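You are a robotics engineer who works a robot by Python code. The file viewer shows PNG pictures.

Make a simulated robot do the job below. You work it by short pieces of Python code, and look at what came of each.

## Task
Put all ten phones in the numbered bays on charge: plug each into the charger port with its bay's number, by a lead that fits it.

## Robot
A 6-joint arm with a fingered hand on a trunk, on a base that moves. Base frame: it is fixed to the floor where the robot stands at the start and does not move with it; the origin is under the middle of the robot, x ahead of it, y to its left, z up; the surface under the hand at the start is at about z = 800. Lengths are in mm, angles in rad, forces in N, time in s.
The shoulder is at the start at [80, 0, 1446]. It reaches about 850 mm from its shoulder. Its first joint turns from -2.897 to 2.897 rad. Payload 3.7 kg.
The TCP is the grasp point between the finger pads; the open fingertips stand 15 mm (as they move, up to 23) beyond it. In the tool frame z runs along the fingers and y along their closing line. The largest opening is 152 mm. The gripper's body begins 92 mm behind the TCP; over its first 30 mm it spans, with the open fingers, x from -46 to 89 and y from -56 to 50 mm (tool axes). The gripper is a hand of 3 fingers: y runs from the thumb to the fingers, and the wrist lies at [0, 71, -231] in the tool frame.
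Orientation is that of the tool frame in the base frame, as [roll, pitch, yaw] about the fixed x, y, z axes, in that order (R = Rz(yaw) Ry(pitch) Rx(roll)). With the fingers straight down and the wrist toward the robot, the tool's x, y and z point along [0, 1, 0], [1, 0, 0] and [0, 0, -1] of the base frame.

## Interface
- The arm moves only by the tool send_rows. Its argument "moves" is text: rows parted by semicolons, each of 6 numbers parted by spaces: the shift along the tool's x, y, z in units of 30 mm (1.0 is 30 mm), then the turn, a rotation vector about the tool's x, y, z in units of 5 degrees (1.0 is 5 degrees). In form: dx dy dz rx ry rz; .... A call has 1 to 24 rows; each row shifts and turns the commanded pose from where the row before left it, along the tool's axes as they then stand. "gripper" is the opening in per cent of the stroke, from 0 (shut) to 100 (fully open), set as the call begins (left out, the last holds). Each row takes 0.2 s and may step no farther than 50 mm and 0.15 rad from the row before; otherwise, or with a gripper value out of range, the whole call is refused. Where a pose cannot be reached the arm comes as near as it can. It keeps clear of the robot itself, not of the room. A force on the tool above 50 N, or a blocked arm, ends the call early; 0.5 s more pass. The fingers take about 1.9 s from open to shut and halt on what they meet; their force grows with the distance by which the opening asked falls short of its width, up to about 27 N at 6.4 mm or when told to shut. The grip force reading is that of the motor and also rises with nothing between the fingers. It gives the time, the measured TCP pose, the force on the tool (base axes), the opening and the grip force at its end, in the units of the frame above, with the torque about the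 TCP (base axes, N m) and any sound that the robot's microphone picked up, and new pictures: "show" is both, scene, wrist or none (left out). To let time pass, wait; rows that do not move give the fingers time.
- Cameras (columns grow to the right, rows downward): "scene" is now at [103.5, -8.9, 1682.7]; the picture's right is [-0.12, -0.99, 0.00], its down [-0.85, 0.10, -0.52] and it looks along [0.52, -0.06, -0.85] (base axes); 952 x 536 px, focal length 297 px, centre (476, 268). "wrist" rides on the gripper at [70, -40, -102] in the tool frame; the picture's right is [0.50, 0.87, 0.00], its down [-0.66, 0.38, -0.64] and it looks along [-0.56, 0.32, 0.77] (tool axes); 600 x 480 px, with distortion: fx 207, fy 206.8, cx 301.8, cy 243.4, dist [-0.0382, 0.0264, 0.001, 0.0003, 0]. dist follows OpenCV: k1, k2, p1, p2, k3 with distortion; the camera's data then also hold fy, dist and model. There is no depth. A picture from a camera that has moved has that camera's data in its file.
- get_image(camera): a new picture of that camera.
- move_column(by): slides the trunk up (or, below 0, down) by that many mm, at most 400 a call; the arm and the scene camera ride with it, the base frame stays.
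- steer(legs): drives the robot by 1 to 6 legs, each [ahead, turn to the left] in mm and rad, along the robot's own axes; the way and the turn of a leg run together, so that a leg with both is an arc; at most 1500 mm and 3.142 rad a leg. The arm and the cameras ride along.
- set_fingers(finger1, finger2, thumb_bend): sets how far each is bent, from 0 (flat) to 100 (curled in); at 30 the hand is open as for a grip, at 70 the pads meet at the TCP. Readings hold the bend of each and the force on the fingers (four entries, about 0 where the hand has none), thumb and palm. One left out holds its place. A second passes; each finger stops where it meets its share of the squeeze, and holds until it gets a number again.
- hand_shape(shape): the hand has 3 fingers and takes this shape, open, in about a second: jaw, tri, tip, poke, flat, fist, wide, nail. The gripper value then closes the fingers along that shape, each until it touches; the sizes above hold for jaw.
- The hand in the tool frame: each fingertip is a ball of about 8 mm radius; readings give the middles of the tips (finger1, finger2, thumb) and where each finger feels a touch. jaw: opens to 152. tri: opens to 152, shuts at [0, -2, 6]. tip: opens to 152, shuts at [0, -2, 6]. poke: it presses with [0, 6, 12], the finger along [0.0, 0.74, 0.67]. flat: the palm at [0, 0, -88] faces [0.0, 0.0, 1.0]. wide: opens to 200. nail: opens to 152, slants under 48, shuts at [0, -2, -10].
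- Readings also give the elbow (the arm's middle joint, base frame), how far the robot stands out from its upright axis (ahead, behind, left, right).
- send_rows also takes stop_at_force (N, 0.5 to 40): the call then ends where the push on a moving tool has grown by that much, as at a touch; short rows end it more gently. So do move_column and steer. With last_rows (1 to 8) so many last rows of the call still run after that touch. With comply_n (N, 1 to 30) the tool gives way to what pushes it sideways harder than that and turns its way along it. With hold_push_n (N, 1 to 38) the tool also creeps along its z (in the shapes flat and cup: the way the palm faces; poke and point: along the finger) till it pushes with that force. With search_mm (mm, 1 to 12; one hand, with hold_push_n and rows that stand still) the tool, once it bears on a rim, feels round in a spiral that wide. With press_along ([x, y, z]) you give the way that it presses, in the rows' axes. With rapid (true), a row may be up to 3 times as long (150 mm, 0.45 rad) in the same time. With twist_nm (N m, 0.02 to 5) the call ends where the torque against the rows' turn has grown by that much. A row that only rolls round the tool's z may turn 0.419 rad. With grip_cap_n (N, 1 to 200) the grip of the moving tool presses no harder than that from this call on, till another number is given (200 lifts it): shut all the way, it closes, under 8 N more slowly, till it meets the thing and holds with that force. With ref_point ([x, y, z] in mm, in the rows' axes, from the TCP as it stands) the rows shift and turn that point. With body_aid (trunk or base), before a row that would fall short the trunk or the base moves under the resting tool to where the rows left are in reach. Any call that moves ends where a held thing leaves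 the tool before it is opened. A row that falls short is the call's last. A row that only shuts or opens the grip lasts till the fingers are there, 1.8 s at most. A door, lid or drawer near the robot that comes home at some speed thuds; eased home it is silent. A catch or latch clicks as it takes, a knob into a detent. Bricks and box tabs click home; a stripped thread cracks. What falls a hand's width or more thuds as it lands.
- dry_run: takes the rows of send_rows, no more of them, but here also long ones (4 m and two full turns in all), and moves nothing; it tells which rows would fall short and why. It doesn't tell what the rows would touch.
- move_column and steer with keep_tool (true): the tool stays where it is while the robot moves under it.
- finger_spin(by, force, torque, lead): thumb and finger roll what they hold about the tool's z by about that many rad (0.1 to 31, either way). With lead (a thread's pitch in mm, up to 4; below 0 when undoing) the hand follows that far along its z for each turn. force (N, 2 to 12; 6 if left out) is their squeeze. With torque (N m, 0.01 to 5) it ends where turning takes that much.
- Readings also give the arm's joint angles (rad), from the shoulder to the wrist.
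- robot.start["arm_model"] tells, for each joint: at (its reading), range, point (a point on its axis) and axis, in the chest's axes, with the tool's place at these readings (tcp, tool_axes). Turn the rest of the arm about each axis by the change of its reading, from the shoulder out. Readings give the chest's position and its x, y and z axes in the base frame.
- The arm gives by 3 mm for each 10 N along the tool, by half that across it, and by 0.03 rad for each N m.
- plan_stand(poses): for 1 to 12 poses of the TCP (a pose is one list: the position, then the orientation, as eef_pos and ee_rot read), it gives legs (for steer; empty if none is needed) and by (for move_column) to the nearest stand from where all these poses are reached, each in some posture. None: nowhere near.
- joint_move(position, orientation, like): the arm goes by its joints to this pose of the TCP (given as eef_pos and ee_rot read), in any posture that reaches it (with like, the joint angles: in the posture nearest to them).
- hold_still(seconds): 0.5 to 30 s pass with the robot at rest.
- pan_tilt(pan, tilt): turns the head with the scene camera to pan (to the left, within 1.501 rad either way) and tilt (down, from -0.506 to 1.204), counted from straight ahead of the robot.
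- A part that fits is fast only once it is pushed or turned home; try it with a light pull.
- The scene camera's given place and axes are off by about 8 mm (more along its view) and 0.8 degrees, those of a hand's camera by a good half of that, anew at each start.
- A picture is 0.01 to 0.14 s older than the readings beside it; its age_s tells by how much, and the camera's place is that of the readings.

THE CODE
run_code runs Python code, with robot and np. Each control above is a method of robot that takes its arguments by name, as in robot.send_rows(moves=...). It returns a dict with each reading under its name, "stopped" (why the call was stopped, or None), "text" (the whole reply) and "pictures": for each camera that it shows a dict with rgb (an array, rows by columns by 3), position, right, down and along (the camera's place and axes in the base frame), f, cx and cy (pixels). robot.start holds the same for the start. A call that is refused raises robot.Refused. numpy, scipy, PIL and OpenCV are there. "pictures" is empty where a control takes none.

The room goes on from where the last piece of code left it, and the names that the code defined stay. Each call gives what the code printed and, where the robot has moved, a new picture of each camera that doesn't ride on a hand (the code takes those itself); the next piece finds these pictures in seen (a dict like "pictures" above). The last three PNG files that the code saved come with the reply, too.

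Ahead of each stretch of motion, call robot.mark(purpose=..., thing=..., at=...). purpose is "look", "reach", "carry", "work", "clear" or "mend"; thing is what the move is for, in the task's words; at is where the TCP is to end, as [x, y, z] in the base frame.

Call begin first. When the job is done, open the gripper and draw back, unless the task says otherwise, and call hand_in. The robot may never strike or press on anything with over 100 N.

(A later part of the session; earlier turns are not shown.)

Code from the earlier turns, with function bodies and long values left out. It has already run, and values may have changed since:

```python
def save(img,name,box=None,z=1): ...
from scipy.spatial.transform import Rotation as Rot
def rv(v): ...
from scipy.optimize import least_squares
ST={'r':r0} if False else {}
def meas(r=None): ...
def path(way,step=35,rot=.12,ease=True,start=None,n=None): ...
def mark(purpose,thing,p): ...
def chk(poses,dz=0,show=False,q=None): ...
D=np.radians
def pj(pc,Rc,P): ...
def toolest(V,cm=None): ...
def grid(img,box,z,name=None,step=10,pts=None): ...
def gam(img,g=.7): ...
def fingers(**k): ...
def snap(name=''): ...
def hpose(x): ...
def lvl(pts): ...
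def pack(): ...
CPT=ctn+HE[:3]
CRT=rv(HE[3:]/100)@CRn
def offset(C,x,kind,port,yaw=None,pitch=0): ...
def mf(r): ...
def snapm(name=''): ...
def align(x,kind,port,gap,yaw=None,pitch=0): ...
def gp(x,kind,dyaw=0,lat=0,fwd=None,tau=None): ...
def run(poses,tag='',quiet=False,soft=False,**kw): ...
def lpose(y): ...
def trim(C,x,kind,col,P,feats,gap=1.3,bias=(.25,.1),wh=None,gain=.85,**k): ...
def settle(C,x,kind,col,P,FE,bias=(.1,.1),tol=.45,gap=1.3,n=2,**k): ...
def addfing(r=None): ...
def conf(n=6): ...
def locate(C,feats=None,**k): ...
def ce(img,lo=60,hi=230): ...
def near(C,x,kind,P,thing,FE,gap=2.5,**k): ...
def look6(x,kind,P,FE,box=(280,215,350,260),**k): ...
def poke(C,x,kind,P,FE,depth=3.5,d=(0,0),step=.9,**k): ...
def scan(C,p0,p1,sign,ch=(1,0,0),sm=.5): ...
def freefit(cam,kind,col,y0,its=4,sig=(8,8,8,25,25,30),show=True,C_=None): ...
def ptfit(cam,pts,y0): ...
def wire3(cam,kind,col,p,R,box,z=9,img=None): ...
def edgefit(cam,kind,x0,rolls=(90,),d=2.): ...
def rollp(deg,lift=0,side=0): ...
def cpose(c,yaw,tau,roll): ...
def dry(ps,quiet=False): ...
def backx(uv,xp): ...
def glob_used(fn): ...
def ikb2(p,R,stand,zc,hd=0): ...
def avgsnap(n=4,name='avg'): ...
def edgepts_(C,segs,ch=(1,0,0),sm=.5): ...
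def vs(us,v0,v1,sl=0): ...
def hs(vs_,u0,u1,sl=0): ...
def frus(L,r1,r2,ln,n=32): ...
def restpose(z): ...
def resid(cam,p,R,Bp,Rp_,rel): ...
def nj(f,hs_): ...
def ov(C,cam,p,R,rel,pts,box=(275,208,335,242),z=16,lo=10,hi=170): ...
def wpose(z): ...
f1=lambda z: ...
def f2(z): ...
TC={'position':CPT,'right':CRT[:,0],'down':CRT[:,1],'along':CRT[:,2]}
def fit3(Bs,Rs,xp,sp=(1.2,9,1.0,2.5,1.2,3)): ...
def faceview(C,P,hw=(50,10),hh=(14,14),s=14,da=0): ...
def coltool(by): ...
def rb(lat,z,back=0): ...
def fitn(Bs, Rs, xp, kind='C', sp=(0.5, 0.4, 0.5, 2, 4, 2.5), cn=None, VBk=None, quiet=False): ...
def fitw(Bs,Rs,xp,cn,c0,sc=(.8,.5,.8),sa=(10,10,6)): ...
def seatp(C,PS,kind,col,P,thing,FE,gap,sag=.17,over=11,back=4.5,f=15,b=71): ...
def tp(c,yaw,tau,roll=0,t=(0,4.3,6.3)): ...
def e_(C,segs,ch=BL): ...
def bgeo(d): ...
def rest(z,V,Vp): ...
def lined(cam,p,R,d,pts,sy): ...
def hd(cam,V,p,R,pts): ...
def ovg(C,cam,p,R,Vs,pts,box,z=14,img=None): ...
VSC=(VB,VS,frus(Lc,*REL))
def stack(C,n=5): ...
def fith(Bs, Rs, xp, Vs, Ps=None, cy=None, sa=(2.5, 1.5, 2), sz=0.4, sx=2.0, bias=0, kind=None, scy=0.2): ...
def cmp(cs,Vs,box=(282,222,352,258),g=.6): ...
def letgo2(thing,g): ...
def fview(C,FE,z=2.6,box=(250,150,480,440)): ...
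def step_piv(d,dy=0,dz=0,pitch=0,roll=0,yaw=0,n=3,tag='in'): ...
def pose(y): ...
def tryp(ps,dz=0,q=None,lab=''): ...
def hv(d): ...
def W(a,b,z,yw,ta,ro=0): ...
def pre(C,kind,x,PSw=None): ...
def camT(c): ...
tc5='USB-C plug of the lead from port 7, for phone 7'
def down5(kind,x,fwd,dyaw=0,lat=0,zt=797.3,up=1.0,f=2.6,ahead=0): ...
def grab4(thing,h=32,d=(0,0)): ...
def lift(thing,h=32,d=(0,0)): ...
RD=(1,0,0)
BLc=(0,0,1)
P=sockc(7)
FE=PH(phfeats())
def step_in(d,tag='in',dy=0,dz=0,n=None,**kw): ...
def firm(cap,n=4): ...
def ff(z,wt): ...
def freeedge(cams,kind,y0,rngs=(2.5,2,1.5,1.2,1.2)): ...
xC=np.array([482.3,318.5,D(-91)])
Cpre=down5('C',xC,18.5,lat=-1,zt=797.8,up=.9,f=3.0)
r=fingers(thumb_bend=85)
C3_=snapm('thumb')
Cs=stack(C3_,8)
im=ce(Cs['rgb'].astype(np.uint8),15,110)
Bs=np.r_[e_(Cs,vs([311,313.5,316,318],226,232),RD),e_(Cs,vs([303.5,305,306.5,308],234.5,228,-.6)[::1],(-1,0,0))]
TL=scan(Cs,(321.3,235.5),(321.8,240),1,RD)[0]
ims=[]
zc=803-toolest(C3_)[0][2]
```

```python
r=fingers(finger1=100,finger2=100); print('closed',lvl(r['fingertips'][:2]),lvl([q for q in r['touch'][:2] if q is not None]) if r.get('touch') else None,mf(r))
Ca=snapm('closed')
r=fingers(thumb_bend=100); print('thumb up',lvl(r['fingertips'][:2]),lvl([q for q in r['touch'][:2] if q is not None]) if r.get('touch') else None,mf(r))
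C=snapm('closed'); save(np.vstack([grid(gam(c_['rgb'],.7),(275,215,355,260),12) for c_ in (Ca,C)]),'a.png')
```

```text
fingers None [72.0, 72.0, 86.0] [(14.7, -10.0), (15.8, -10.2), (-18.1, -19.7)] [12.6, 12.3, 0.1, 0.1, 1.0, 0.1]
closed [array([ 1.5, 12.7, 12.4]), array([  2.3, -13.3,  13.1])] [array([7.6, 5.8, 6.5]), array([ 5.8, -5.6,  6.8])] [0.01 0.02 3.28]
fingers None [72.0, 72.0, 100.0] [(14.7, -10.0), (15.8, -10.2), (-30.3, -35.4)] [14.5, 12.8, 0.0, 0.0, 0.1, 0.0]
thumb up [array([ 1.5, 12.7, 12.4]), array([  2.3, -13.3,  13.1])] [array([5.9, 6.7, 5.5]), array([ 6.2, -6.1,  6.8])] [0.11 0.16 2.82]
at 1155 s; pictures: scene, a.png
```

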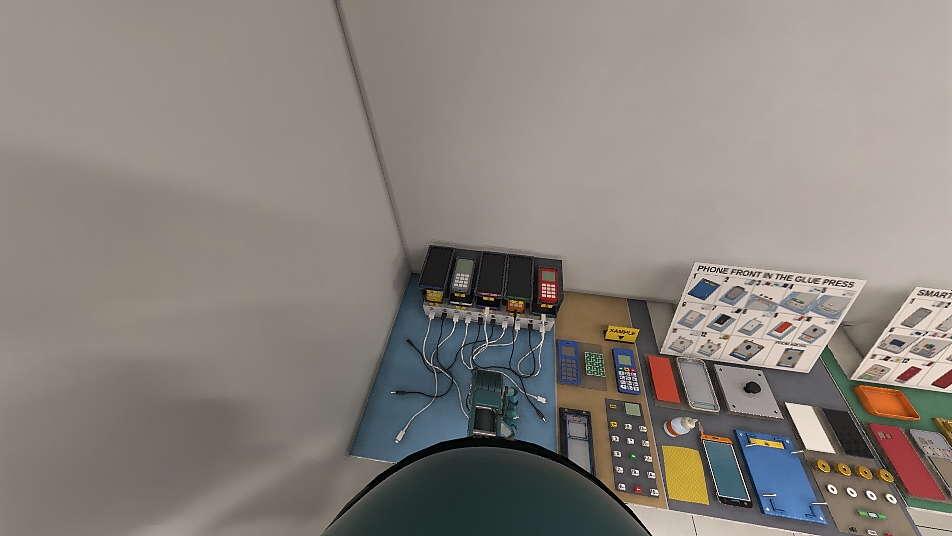

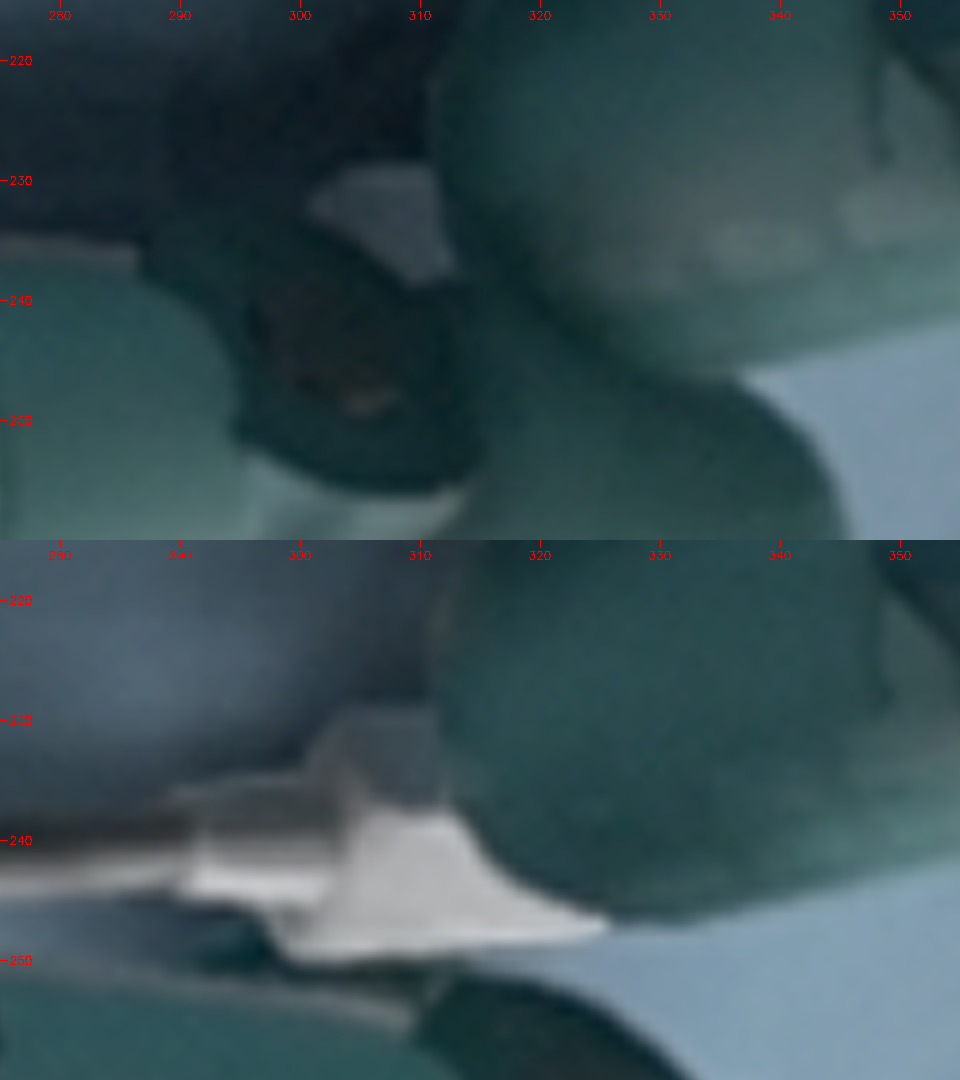

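```python
import inspect
C=lift(tc5,d=(3,8))
Cs=stack(C,4)
print(ST['r']['bend'],ST['r']['finger forces'])
save(gam(Cs['rgb'],.8),'a.png',z=2)
```

```text
lift t 1156.4 stop None p [484.12 346.1  830.2 ] err [-0.5   1.09  4.7 ] rerr [-0.07  0.   -0.27] F [-0.74  0.19 -0.3 ] ff [12.4, 12.4, 0.0, 0.0, 0.0, 0.0] zc 1450.3
[array([ 1.5, 12.7, 12.4]), array([  2.3, -13.3,  13.1])] [array([6.8, 6.3, 6.1]), array([ 6.2, -5.7,  7.2])]
noise 1.3486323970237037
[72.0, 72.0, 100.0] [12.4, 12.4, 0.0, 0.0, 0.0, 0.0]
at 1156 s; pictures: scene, a.png
```

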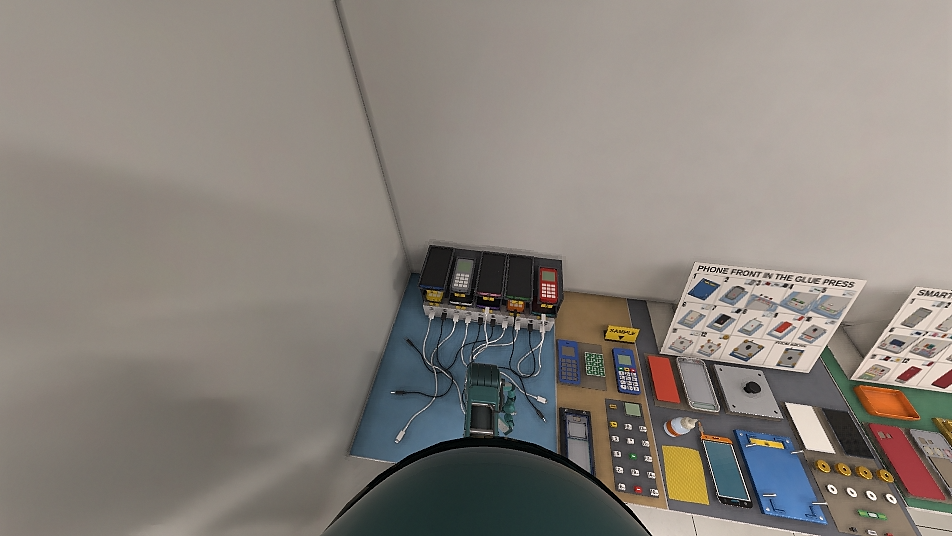

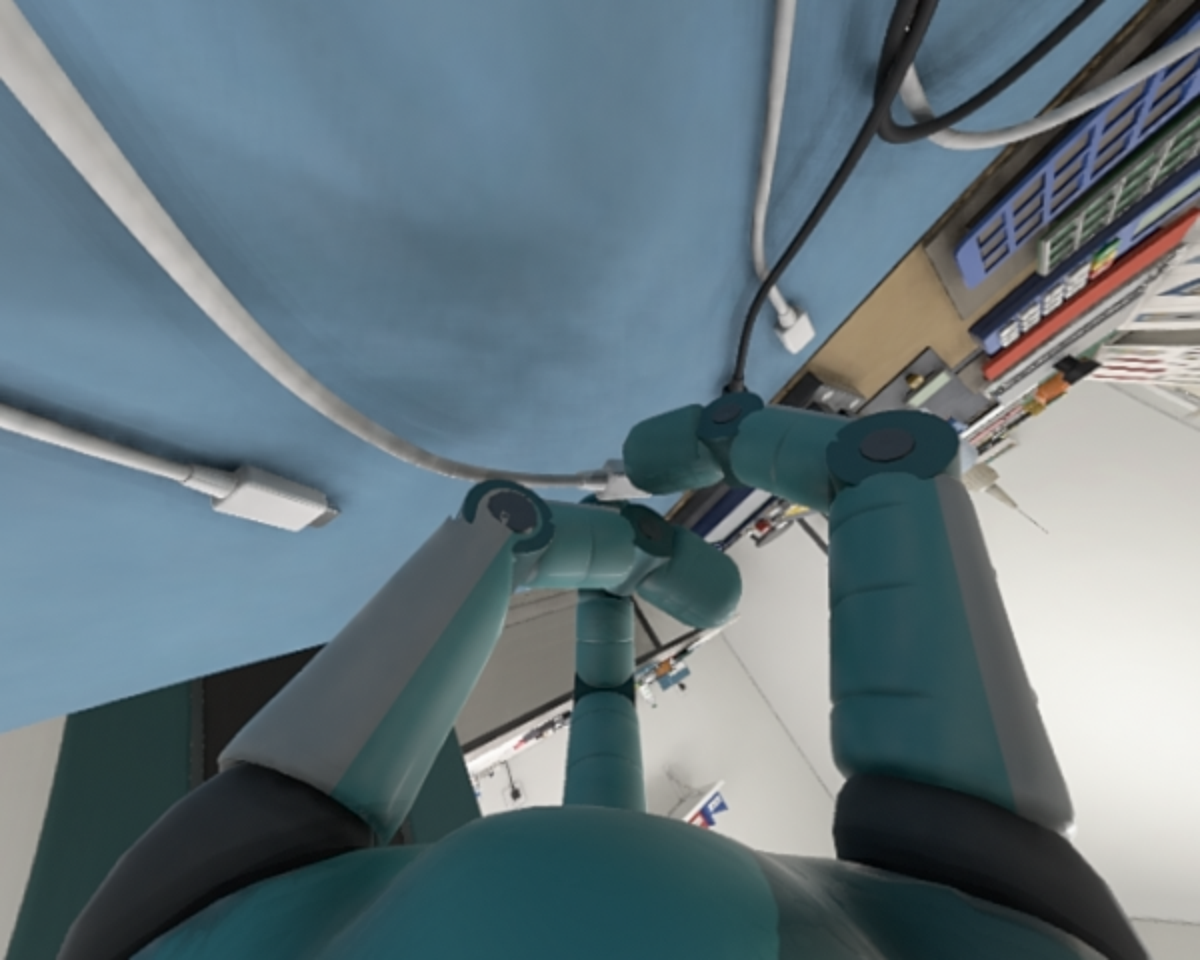

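```python
x0=np.array([17.7,0,6.8,0,-4,0.])
p_,R_=hpose(x0)
box=np.array([280,220,335,262])
im=ovg(Cs,TC,p_,R_,VSC,[],box,z=18)
save(im,'a.png')
```

```text
at 1156 s; pictures: a.png
```

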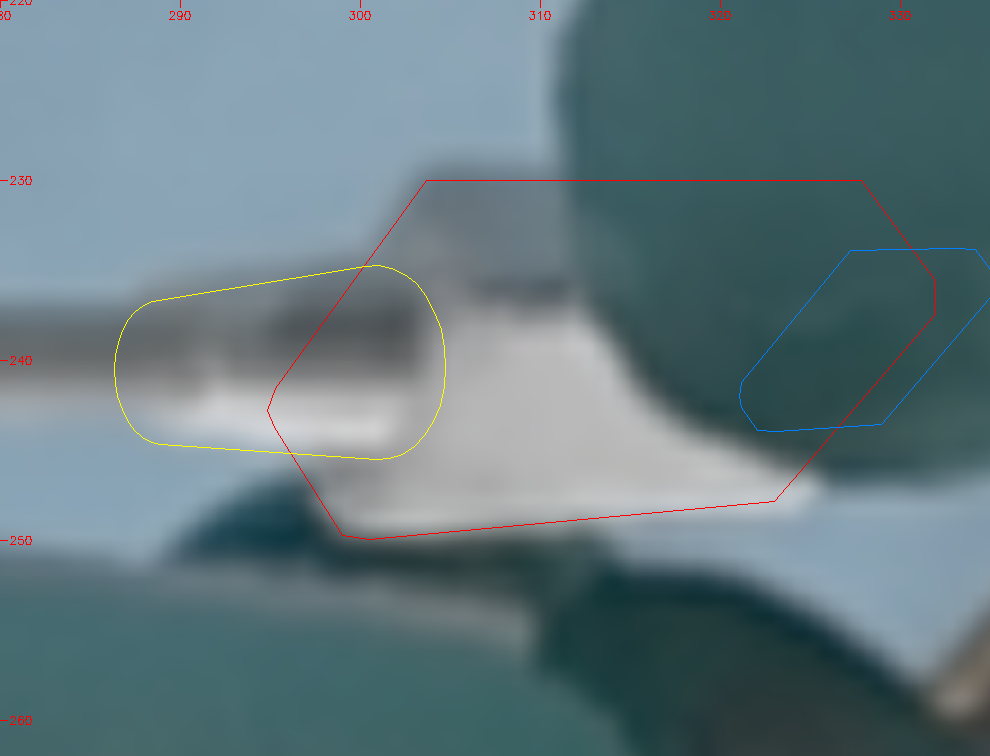

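```python
Bs=np.r_[e_(Cs,vs([305,307,309],232,226),BLc),e_(Cs,hs([231.5,233.3],305.5,298),BLc),e_(Cs,vs([301,304,307,310],253,247),RD),e_(Cs,vs([316,318,320,322,323.5],251.5,246.5),RD)]
Rs=np.r_[e_(Cs,vs([291,294,297,299],238,232),BLc),e_(Cs,vs([292.5,294.5],247,242),RD)]
x=fith(Bs,Rs,x0,VSC,sa=(2.5,2,2.5))
p_,R_=hpose(x)
im=ovg(Cs,TC,p_,R_,VSC,np.r_[Bs,Rs],box,z=18)
save(im,'a.png')
print(conf())
```

```text
[17.75 -0.02  7.06 -0.54 -2.82 -2.51  0.22] tip [24.04 -0.08  6.76] [0.42 0.45 0.34] was [23.98  0.    6.36] [ 0.1  0.1  0.1  0.  -0.1 -0.1 -0.1  0.   0.1 -0.3 -0.2  2.8  0.   0.  -0.1  0.2 -0.1 -0.1 -0.1  2. ] [-0.  -0.2 -0.1 -0.2  0.6 -1.   1.5]
(array([ 6.28, -0.  ,  6.4 ]), np.float64(0.165))
at 1156 s; pictures: a.png
```

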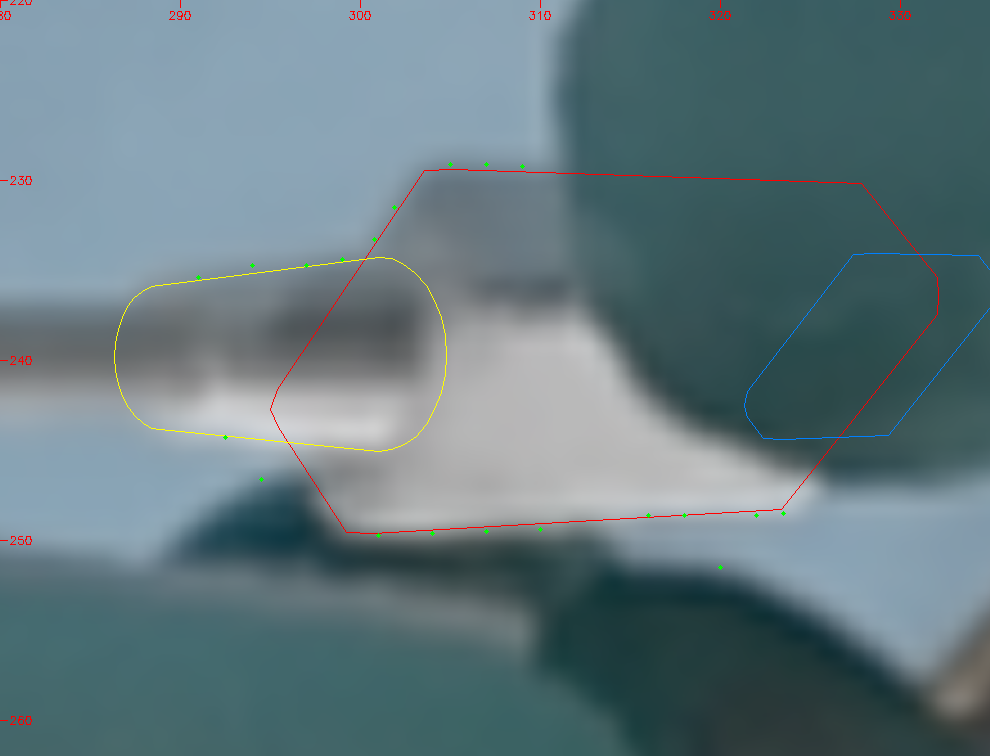

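```python
Bs2=np.delete(Bs,11,0); Rs2=Rs[:-1]
x=fith(Bs2,Rs2,x0,VSC,sa=(2.5,2,2.5))
xl=x.copy(); Cl=Cs
T=align(x,'C',P,14); print(T[0],P)
ps=path([W(497,388,866,-75,34),W(545,460,885,-35,35),W(630,505,898,-6,34),T],rot=.12)
print(len(ps)); chk(ps); dry(ps)
```

```text
[17.75 -0.04  7.03 -0.71 -2.91 -3.3   0.14] tip [24.04 -0.11  6.71] [0.45 0.52 0.39] was [23.98  0.    6.36] [ 0.   0.1  0.1  0.  -0.  -0.   0.   0.1  0.2 -0.3 -0.1  0.1  0.1 -0.1  0.3 -0.1 -0.1  0. ] [-0.  -0.2 -0.  -0.3  0.5 -1.3  1. ]
[711.22 510.48 898.71] [748.89 509.84 906.63]
17
dry: ok
at 1156 s; pictures: scene
```

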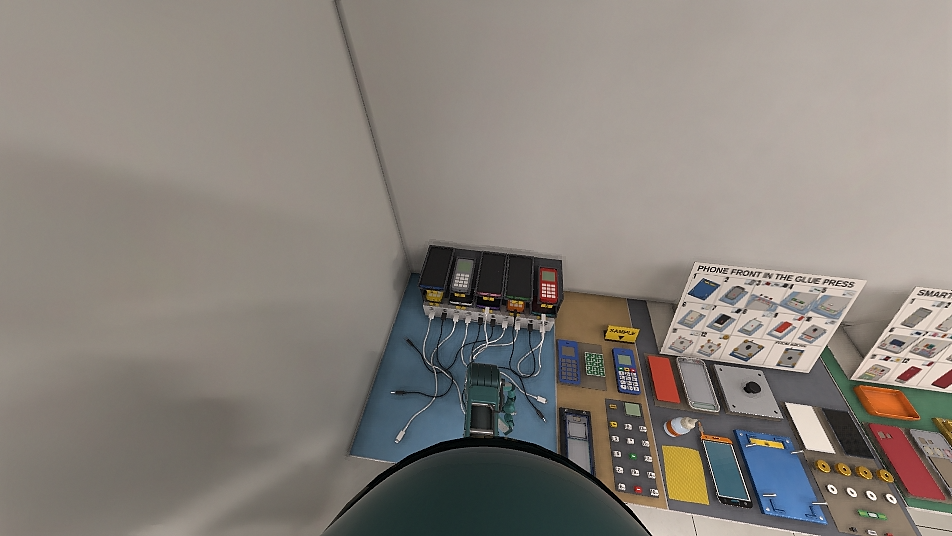

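```python
mark('carry',tc5,T[0]); r=run(ps,'carry'); addfing(r)
print(r['bend'],lvl(r['fingertips'][:2]),lvl(r['touch'][:2]))
C=snap('front7'); locate(C,FE); offset(C,x,'C',P)
Cs=stack(C,4)
p_,R_=hpose(x)
save(ovg(Cs,TC,p_,R_,VSC,[],box,z=18),'a.png'); save(gam(Cs['rgb'],.8),'b.png',z=2)
```

```text
carry t 1160.3 stop None p [713.81 510.33 904.8 ] err [ 2.58 -0.15  6.09] rerr [-0.    0.03 -0.21] F [ 0.32 -0.24  0.1 ] ff [12.3, 12.3, 0.0, 0.0, 0.0, 0.1] zc 1450.3
[72.0, 72.0, 100.0] [array([ 1.5, 12.7, 12.4]), array([  2.3, -13.3,  13.1])] [array([7.1, 5.9, 6.1]), array([ 6.2, -5.5,  7.4])]
locate2 [ 0.22 -0.02  2.06  0.02  0.17 -0.07] sd [0.05 0.04 0.04] med 0.27 [('L1', 28), ('S1', 6), ('L2', 19), ('L3', 13), ('S3', 20), ('L4', 11), ('L5', 11), ('L6', 36), ('S6', 16), ('L7', 8), ('L9', 11), ('L10', 11), ('P2', 9), ('D3', 37), ('D4', 37), ('D5', 24), ('D1', 29), ('D2', 44)]
tip-port (fwd,left,up) [-12.58  -0.28   6.24] angle (roll,-pitch,yaw) [-0.03  0.15 -0.27]
noise 1.08107039362209
at 1160 s; pictures: scene, a.png, b.png
```

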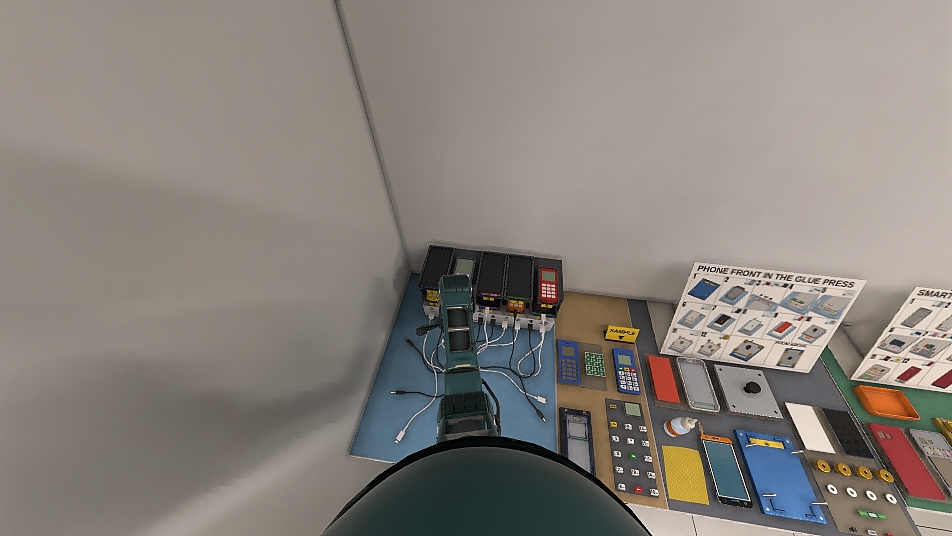

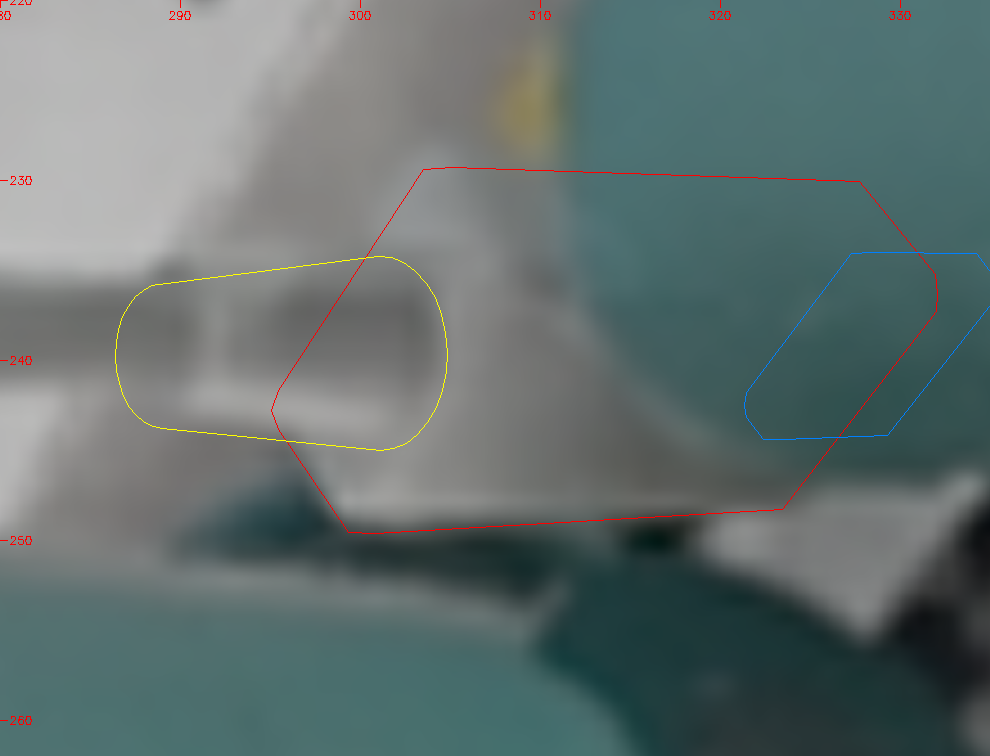

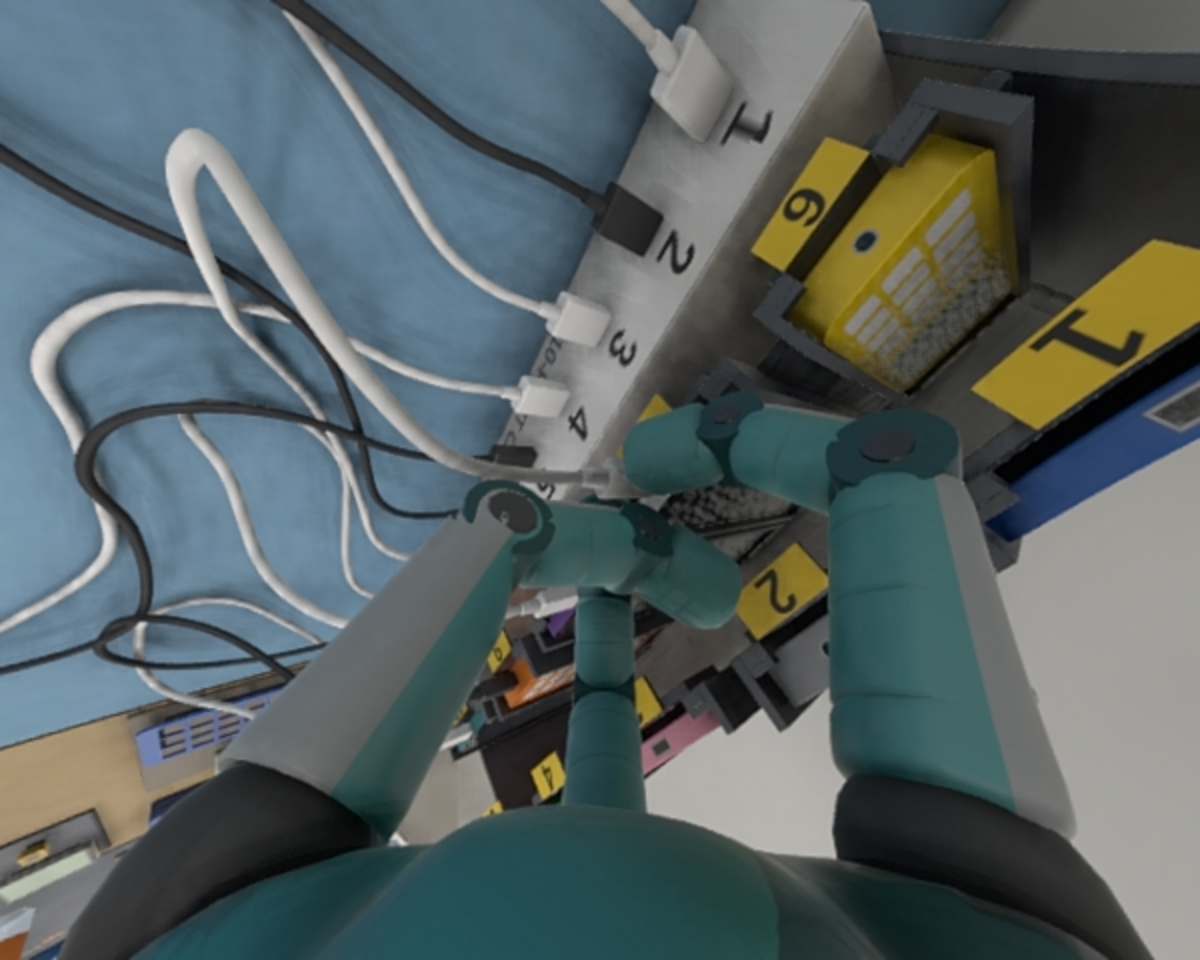

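```python
Cs=stack(C,8)
img=np.clip((Cs['rgb'].astype(float)-25)*255/110,0,255)
Bs=np.r_[e_(Cs,vs([301,304,307,310],252,246.5),RD),e_(Cs,vs([313,316],251,246),RD),e_(Cs,hs([246.5,248],301,295),RD)]
print(Bs)
Rs=np.r_[e_(Cs,vs([294,297,299],246,241.5),RD)]
print(Rs)
save(ovg(Cs,TC,p_,R_,VSC,np.r_[Bs,Rs],box,z=18,img=img),'a.png')
img2=np.clip((Cl['rgb'].astype(float)-25)*255/150,0,255)
save(ovg(Cl,TC,p_,R_,VSC,[],box,z=18,img=img2),'b.png')
```

```text
noise 4.392287739774153
[[301.  248.8]
 [304.  248.7]
 [307.  248.8]
 [310.  248.8]
 [313.  248.7]
 [316.  248.7]
 [295.1 246.5]
 [295.  248. ]]
[[294.  243.5]
 [297.  243.9]
 [299.  244.1]]
at 1160 s; pictures: a.png, b.png
```

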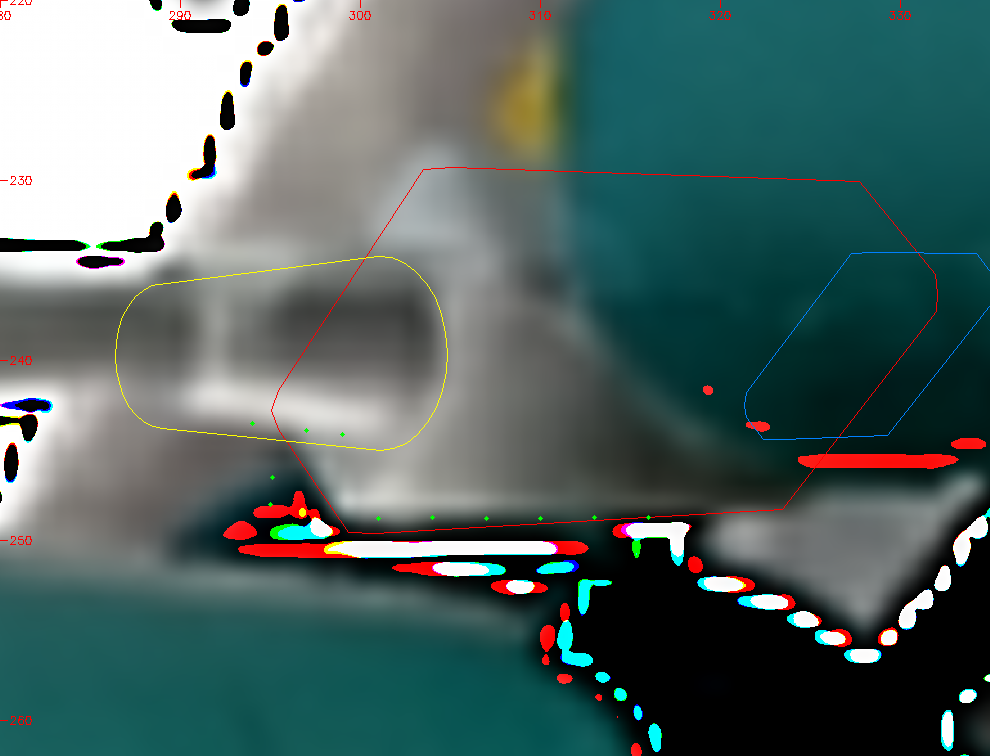

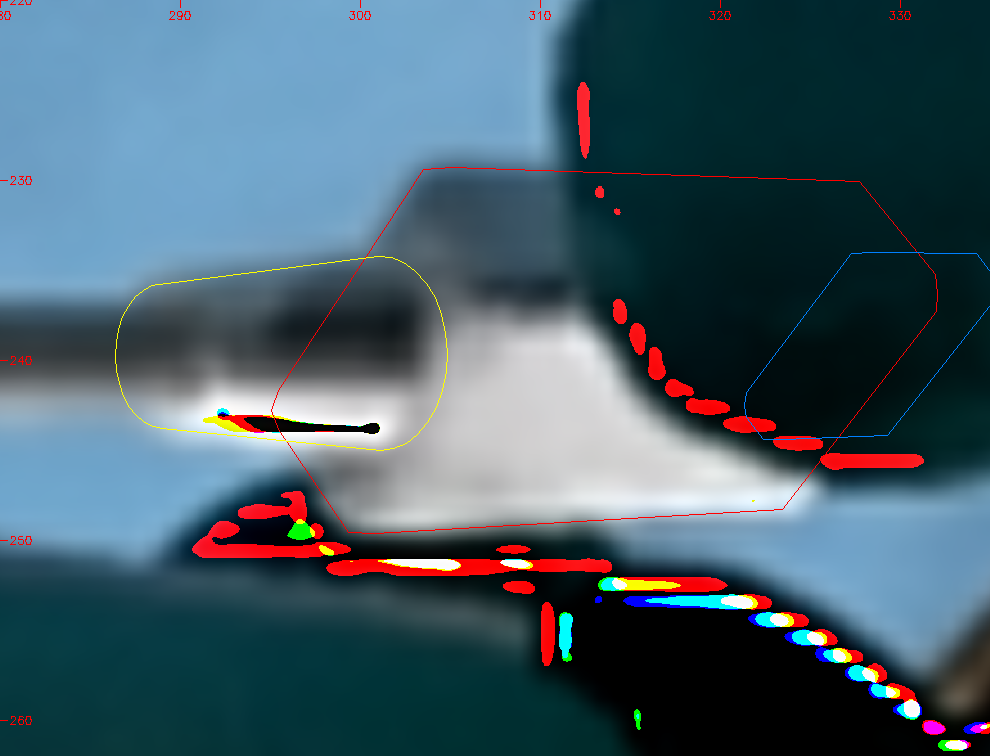

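```python
Bq=np.r_[Bs[:6],[[304.2,228.2]]]
x=fith(Bq,Rs,xl,VSC,sa=(1,5,1),sx=.3,sz=.25,bias=.1)
p_,R_=hpose(x)
save(ovg(Cs,TC,p_,R_,VSC,np.r_[Bq,Rs],box,z=18,img=ce(Cs['rgb'],10,150)),'a.png')
offset(C,x,'C',P)
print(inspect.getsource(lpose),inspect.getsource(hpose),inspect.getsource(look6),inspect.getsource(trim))
```

```text
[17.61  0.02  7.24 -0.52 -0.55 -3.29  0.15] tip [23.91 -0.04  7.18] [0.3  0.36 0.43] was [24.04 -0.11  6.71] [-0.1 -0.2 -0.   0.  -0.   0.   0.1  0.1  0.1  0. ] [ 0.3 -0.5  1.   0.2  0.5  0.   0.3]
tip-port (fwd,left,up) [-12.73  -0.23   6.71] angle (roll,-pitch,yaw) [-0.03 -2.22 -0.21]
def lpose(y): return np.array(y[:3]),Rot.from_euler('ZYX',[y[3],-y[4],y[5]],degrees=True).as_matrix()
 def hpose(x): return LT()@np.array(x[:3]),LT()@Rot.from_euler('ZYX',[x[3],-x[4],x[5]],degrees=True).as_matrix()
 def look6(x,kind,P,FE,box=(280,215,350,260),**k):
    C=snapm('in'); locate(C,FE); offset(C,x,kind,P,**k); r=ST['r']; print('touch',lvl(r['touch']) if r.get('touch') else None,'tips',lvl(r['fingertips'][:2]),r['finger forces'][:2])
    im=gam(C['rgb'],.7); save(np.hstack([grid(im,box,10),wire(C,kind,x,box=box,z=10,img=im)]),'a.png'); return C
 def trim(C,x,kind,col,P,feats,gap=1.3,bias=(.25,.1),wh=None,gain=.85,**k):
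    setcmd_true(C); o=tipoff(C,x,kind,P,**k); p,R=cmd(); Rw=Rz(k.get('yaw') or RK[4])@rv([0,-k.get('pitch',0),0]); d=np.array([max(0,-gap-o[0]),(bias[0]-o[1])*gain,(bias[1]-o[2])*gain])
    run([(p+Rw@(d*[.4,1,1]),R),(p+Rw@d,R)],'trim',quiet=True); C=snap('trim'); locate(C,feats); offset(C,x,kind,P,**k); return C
at 1160 s; pictures: a.png
```

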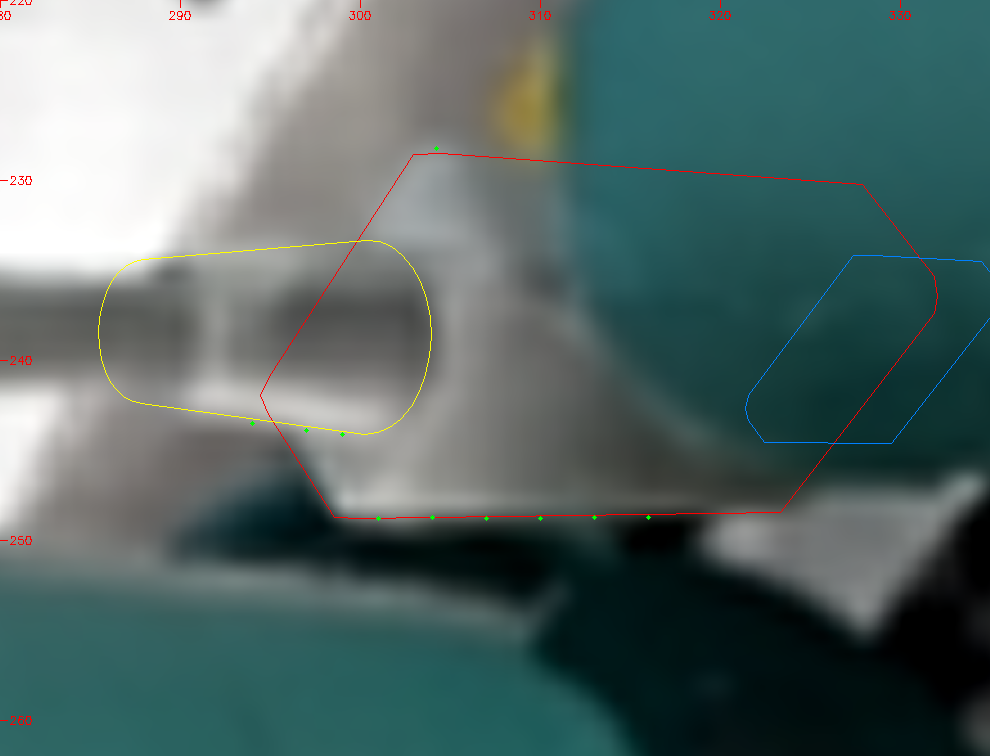

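```python
x[5]=-2.2
C=near(C,x,'C',P,tc5,FE)
print(mf(ST['r']))
```

```text
locate2 [-0.43  0.56 -0.49 -0.    0.04  0.07] sd [0.05 0.04 0.04] med 0.27 [('L1', 21), ('L2', 25), ('S3', 6), ('L4', 11), ('L6', 36), ('S6', 16), ('L8', 13), ('L9', 11), ('P2', 9), ('D3', 37), ('D4', 37), ('D1', 34), ('D2', 44)]
tip-port (fwd,left,up) [-2.78  0.87 -1.52] angle (roll,-pitch,yaw) [-0.04 -0.26  0.18]
[-0.08  0.06  0.2 ]
at 1161 s; pictures: scene
```

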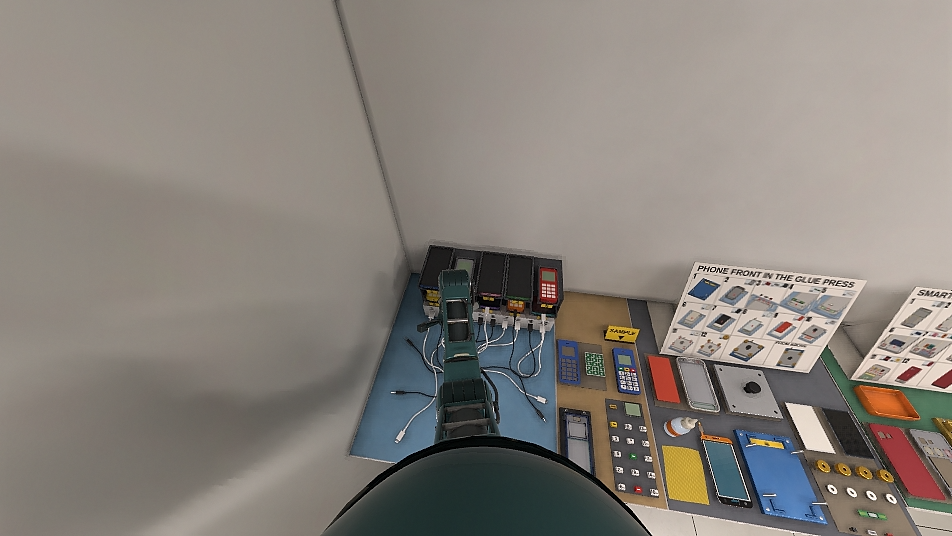

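```python
C,ok=settle(C,x,'C','w',P,FE,n=1,gap=1.2); print(ok,mf(ST['r']))
```

```text
locate2 [-0.65 -0.1  -0.19  0.03  0.1   0.03] sd [0.05 0.04 0.04] med 0.25 [('L1', 20), ('L2', 22), ('S3', 5), ('L4', 11), ('L6', 36), ('S6', 16), ('L7', 9), ('L8', 8), ('L9', 9), ('P2', 9), ('D3', 37), ('D4', 37), ('D1', 34), ('D2', 44)]
tip-port (fwd,left,up) [-1.6  -0.89  0.07] angle (roll,-pitch,yaw) [-0.03 -0.28  0.2 ]
False [ 0.39  0.83 -0.7 ]
at 1162 s; pictures: scene
```

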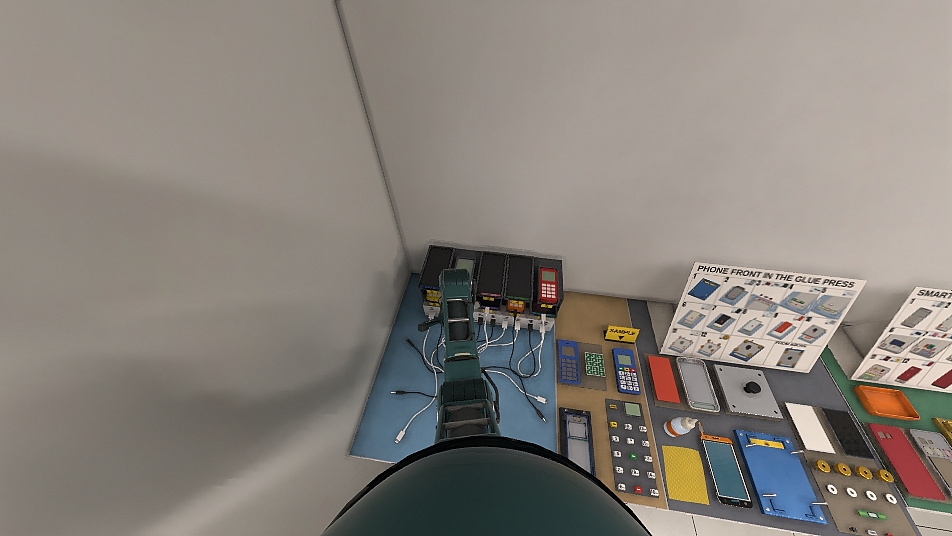

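```python
C1=C
C=poke(C,x,'C',P,FE,depth=3.6,d=(.5,0))
```

```text
F [-3.87  0.16  0.23] T [-0.02 -0.01  0.03] acts at y,z [8. 3.]
None
locate2 [-1.11  0.45  0.02  0.04  0.1   0.05] sd [0.06 0.04 0.04] med 0.23 [('L1', 21), ('L2', 22), ('L4', 11), ('L6', 36), ('S6', 16), ('L7', 13), ('L8', 9), ('P2', 9), ('D3', 37), ('D4', 37), ('D1', 34), ('D2', 44)]
tip-port (fwd,left,up) [1.26 0.01 0.07] angle (roll,-pitch,yaw) [-0.05 -0.3   0.2 ]
touch [array([5.3, 5.7, 7.2]), array([ 6.4, -6.3,  7.4])] tips [array([ 1.5, 12.7, 12.4]), array([  0.6, -13.1,  11.6])] [13.4, 13.7]
at 1164 s; pictures: scene, a.png
```

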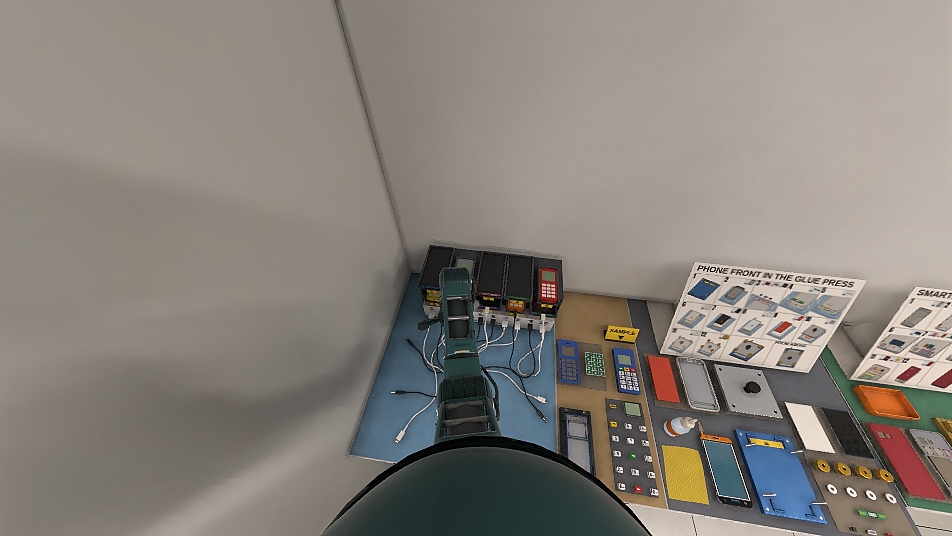

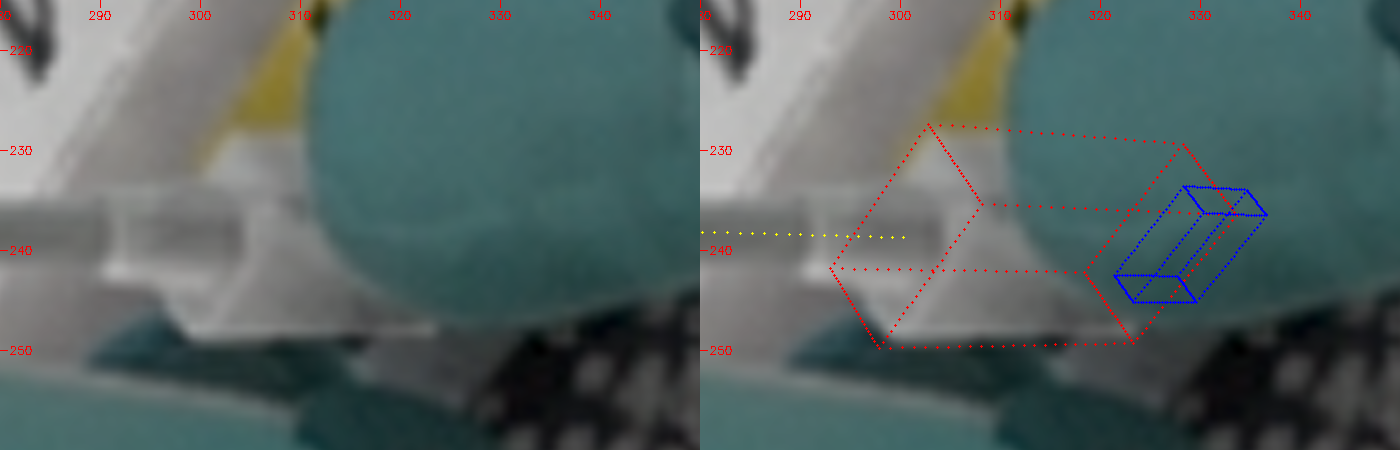

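```python
C2=stack(C,4); C1s=C1
cmp((C1,C2),VSC)
```

```text
noise 1.4845445199642313
at 1164 s; pictures: a.png
```

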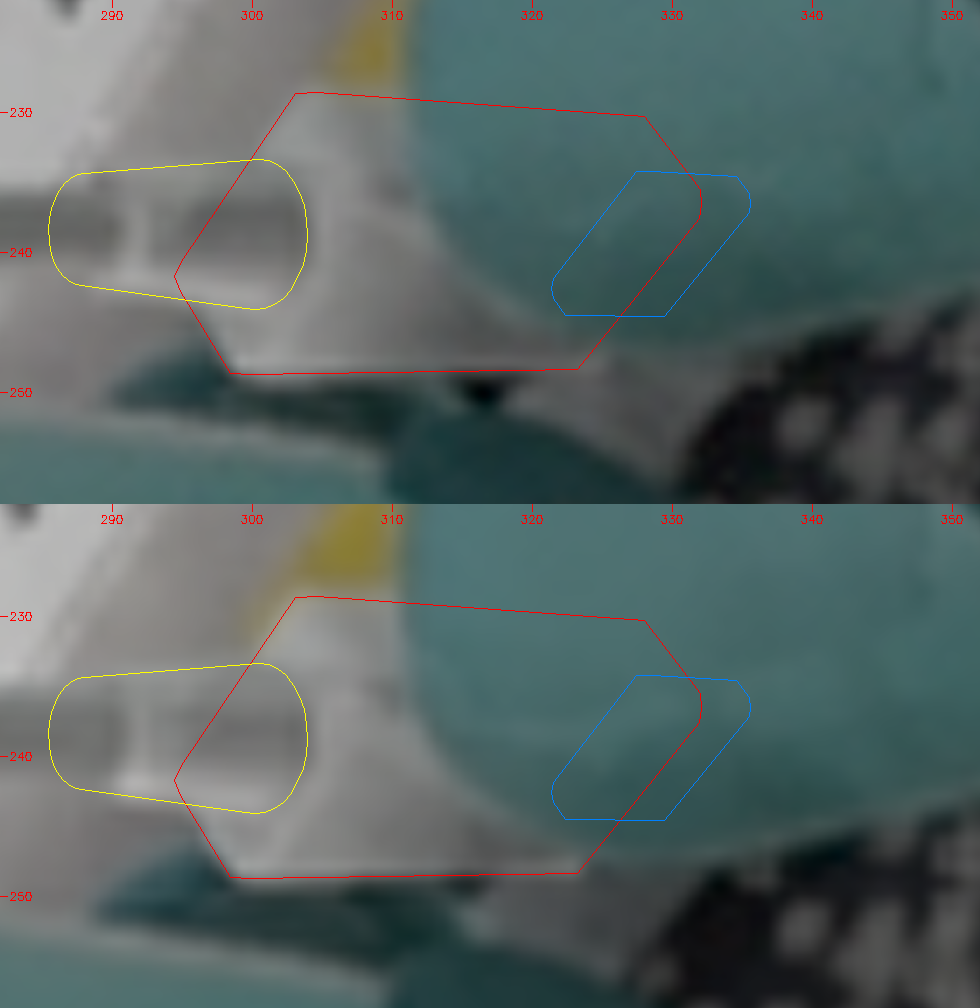

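```python
C=step_in(2.0)
C3=stack(C,3); cmp((C2,C3),VSC)
```

```text
F [-6.09 -0.57  0.65] T [ 0.01 -0.06 -0.03] acts at y,z [-5.  9.]
None [14.9, 15.4] [72.0, 72.0] [array([7. , 5.1, 6.9]), array([ 5.7, -6.1,  6.3])] [array([ 1.5, 12.7, 12.4]), array([  0.6, -13.1,  11.6])]
tip-port (fwd,left,up) [ 2.3  -0.02  0.04] angle (roll,-pitch,yaw) [-0.07 -0.26  0.22]
noise 2.112415951190344
at 1165 s; pictures: scene, a.png
```

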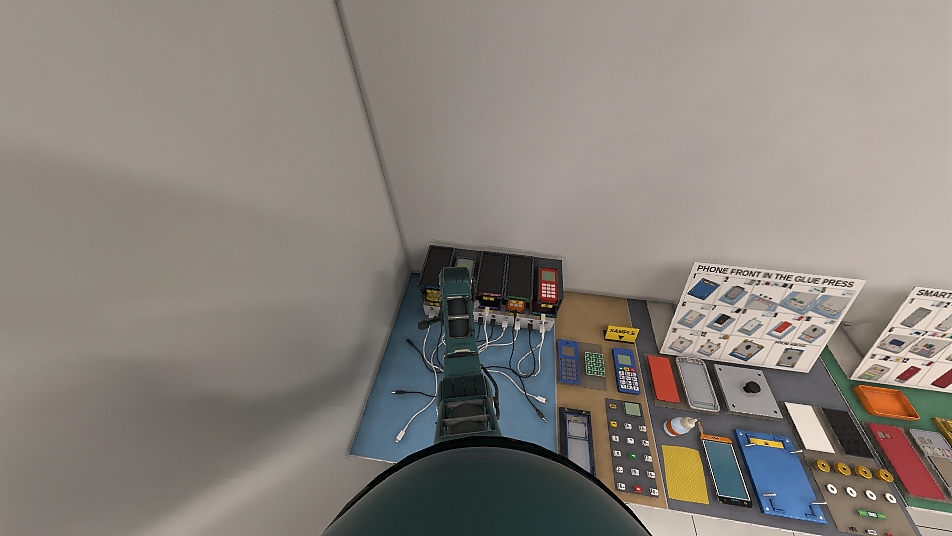

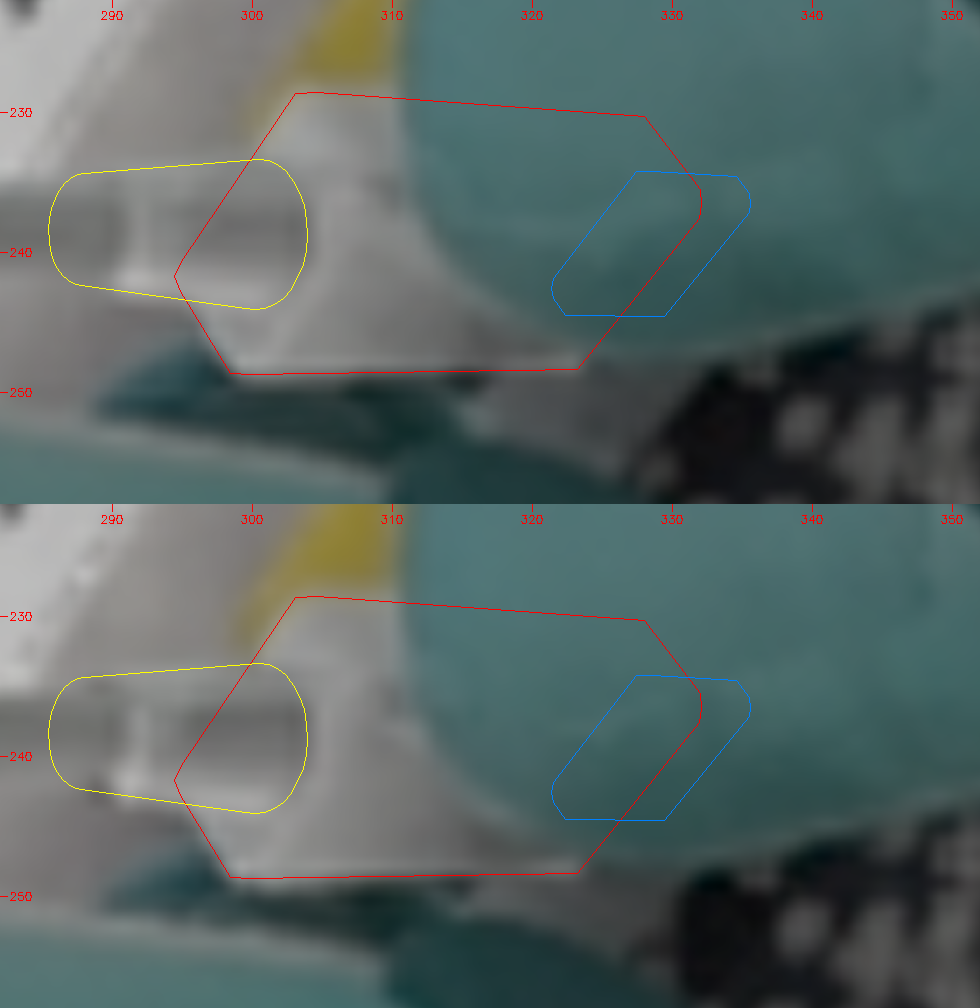

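```python
C=step_in(1.7)
C4=stack(C,3); cmp((C3,C4),VSC)
```

```text
F [-7.2  -0.29  0.3 ] T [ 0.01 -0.06 -0.01] acts at y,z [-1.  8.]
None [15.2, 15.8] [72.0, 72.0] [array([7.2, 5.4, 6.9]), array([ 5.9, -5.8,  7.2])] [array([ 1.5, 12.7, 12.4]), array([  0.6, -13.1,  11.6])]
tip-port (fwd,left,up) [ 2.46 -0.04 -0.01] angle (roll,-pitch,yaw) [-0.08 -0.24  0.22]
noise 4.379145216480785
at 1166 s; pictures: scene, a.png
```

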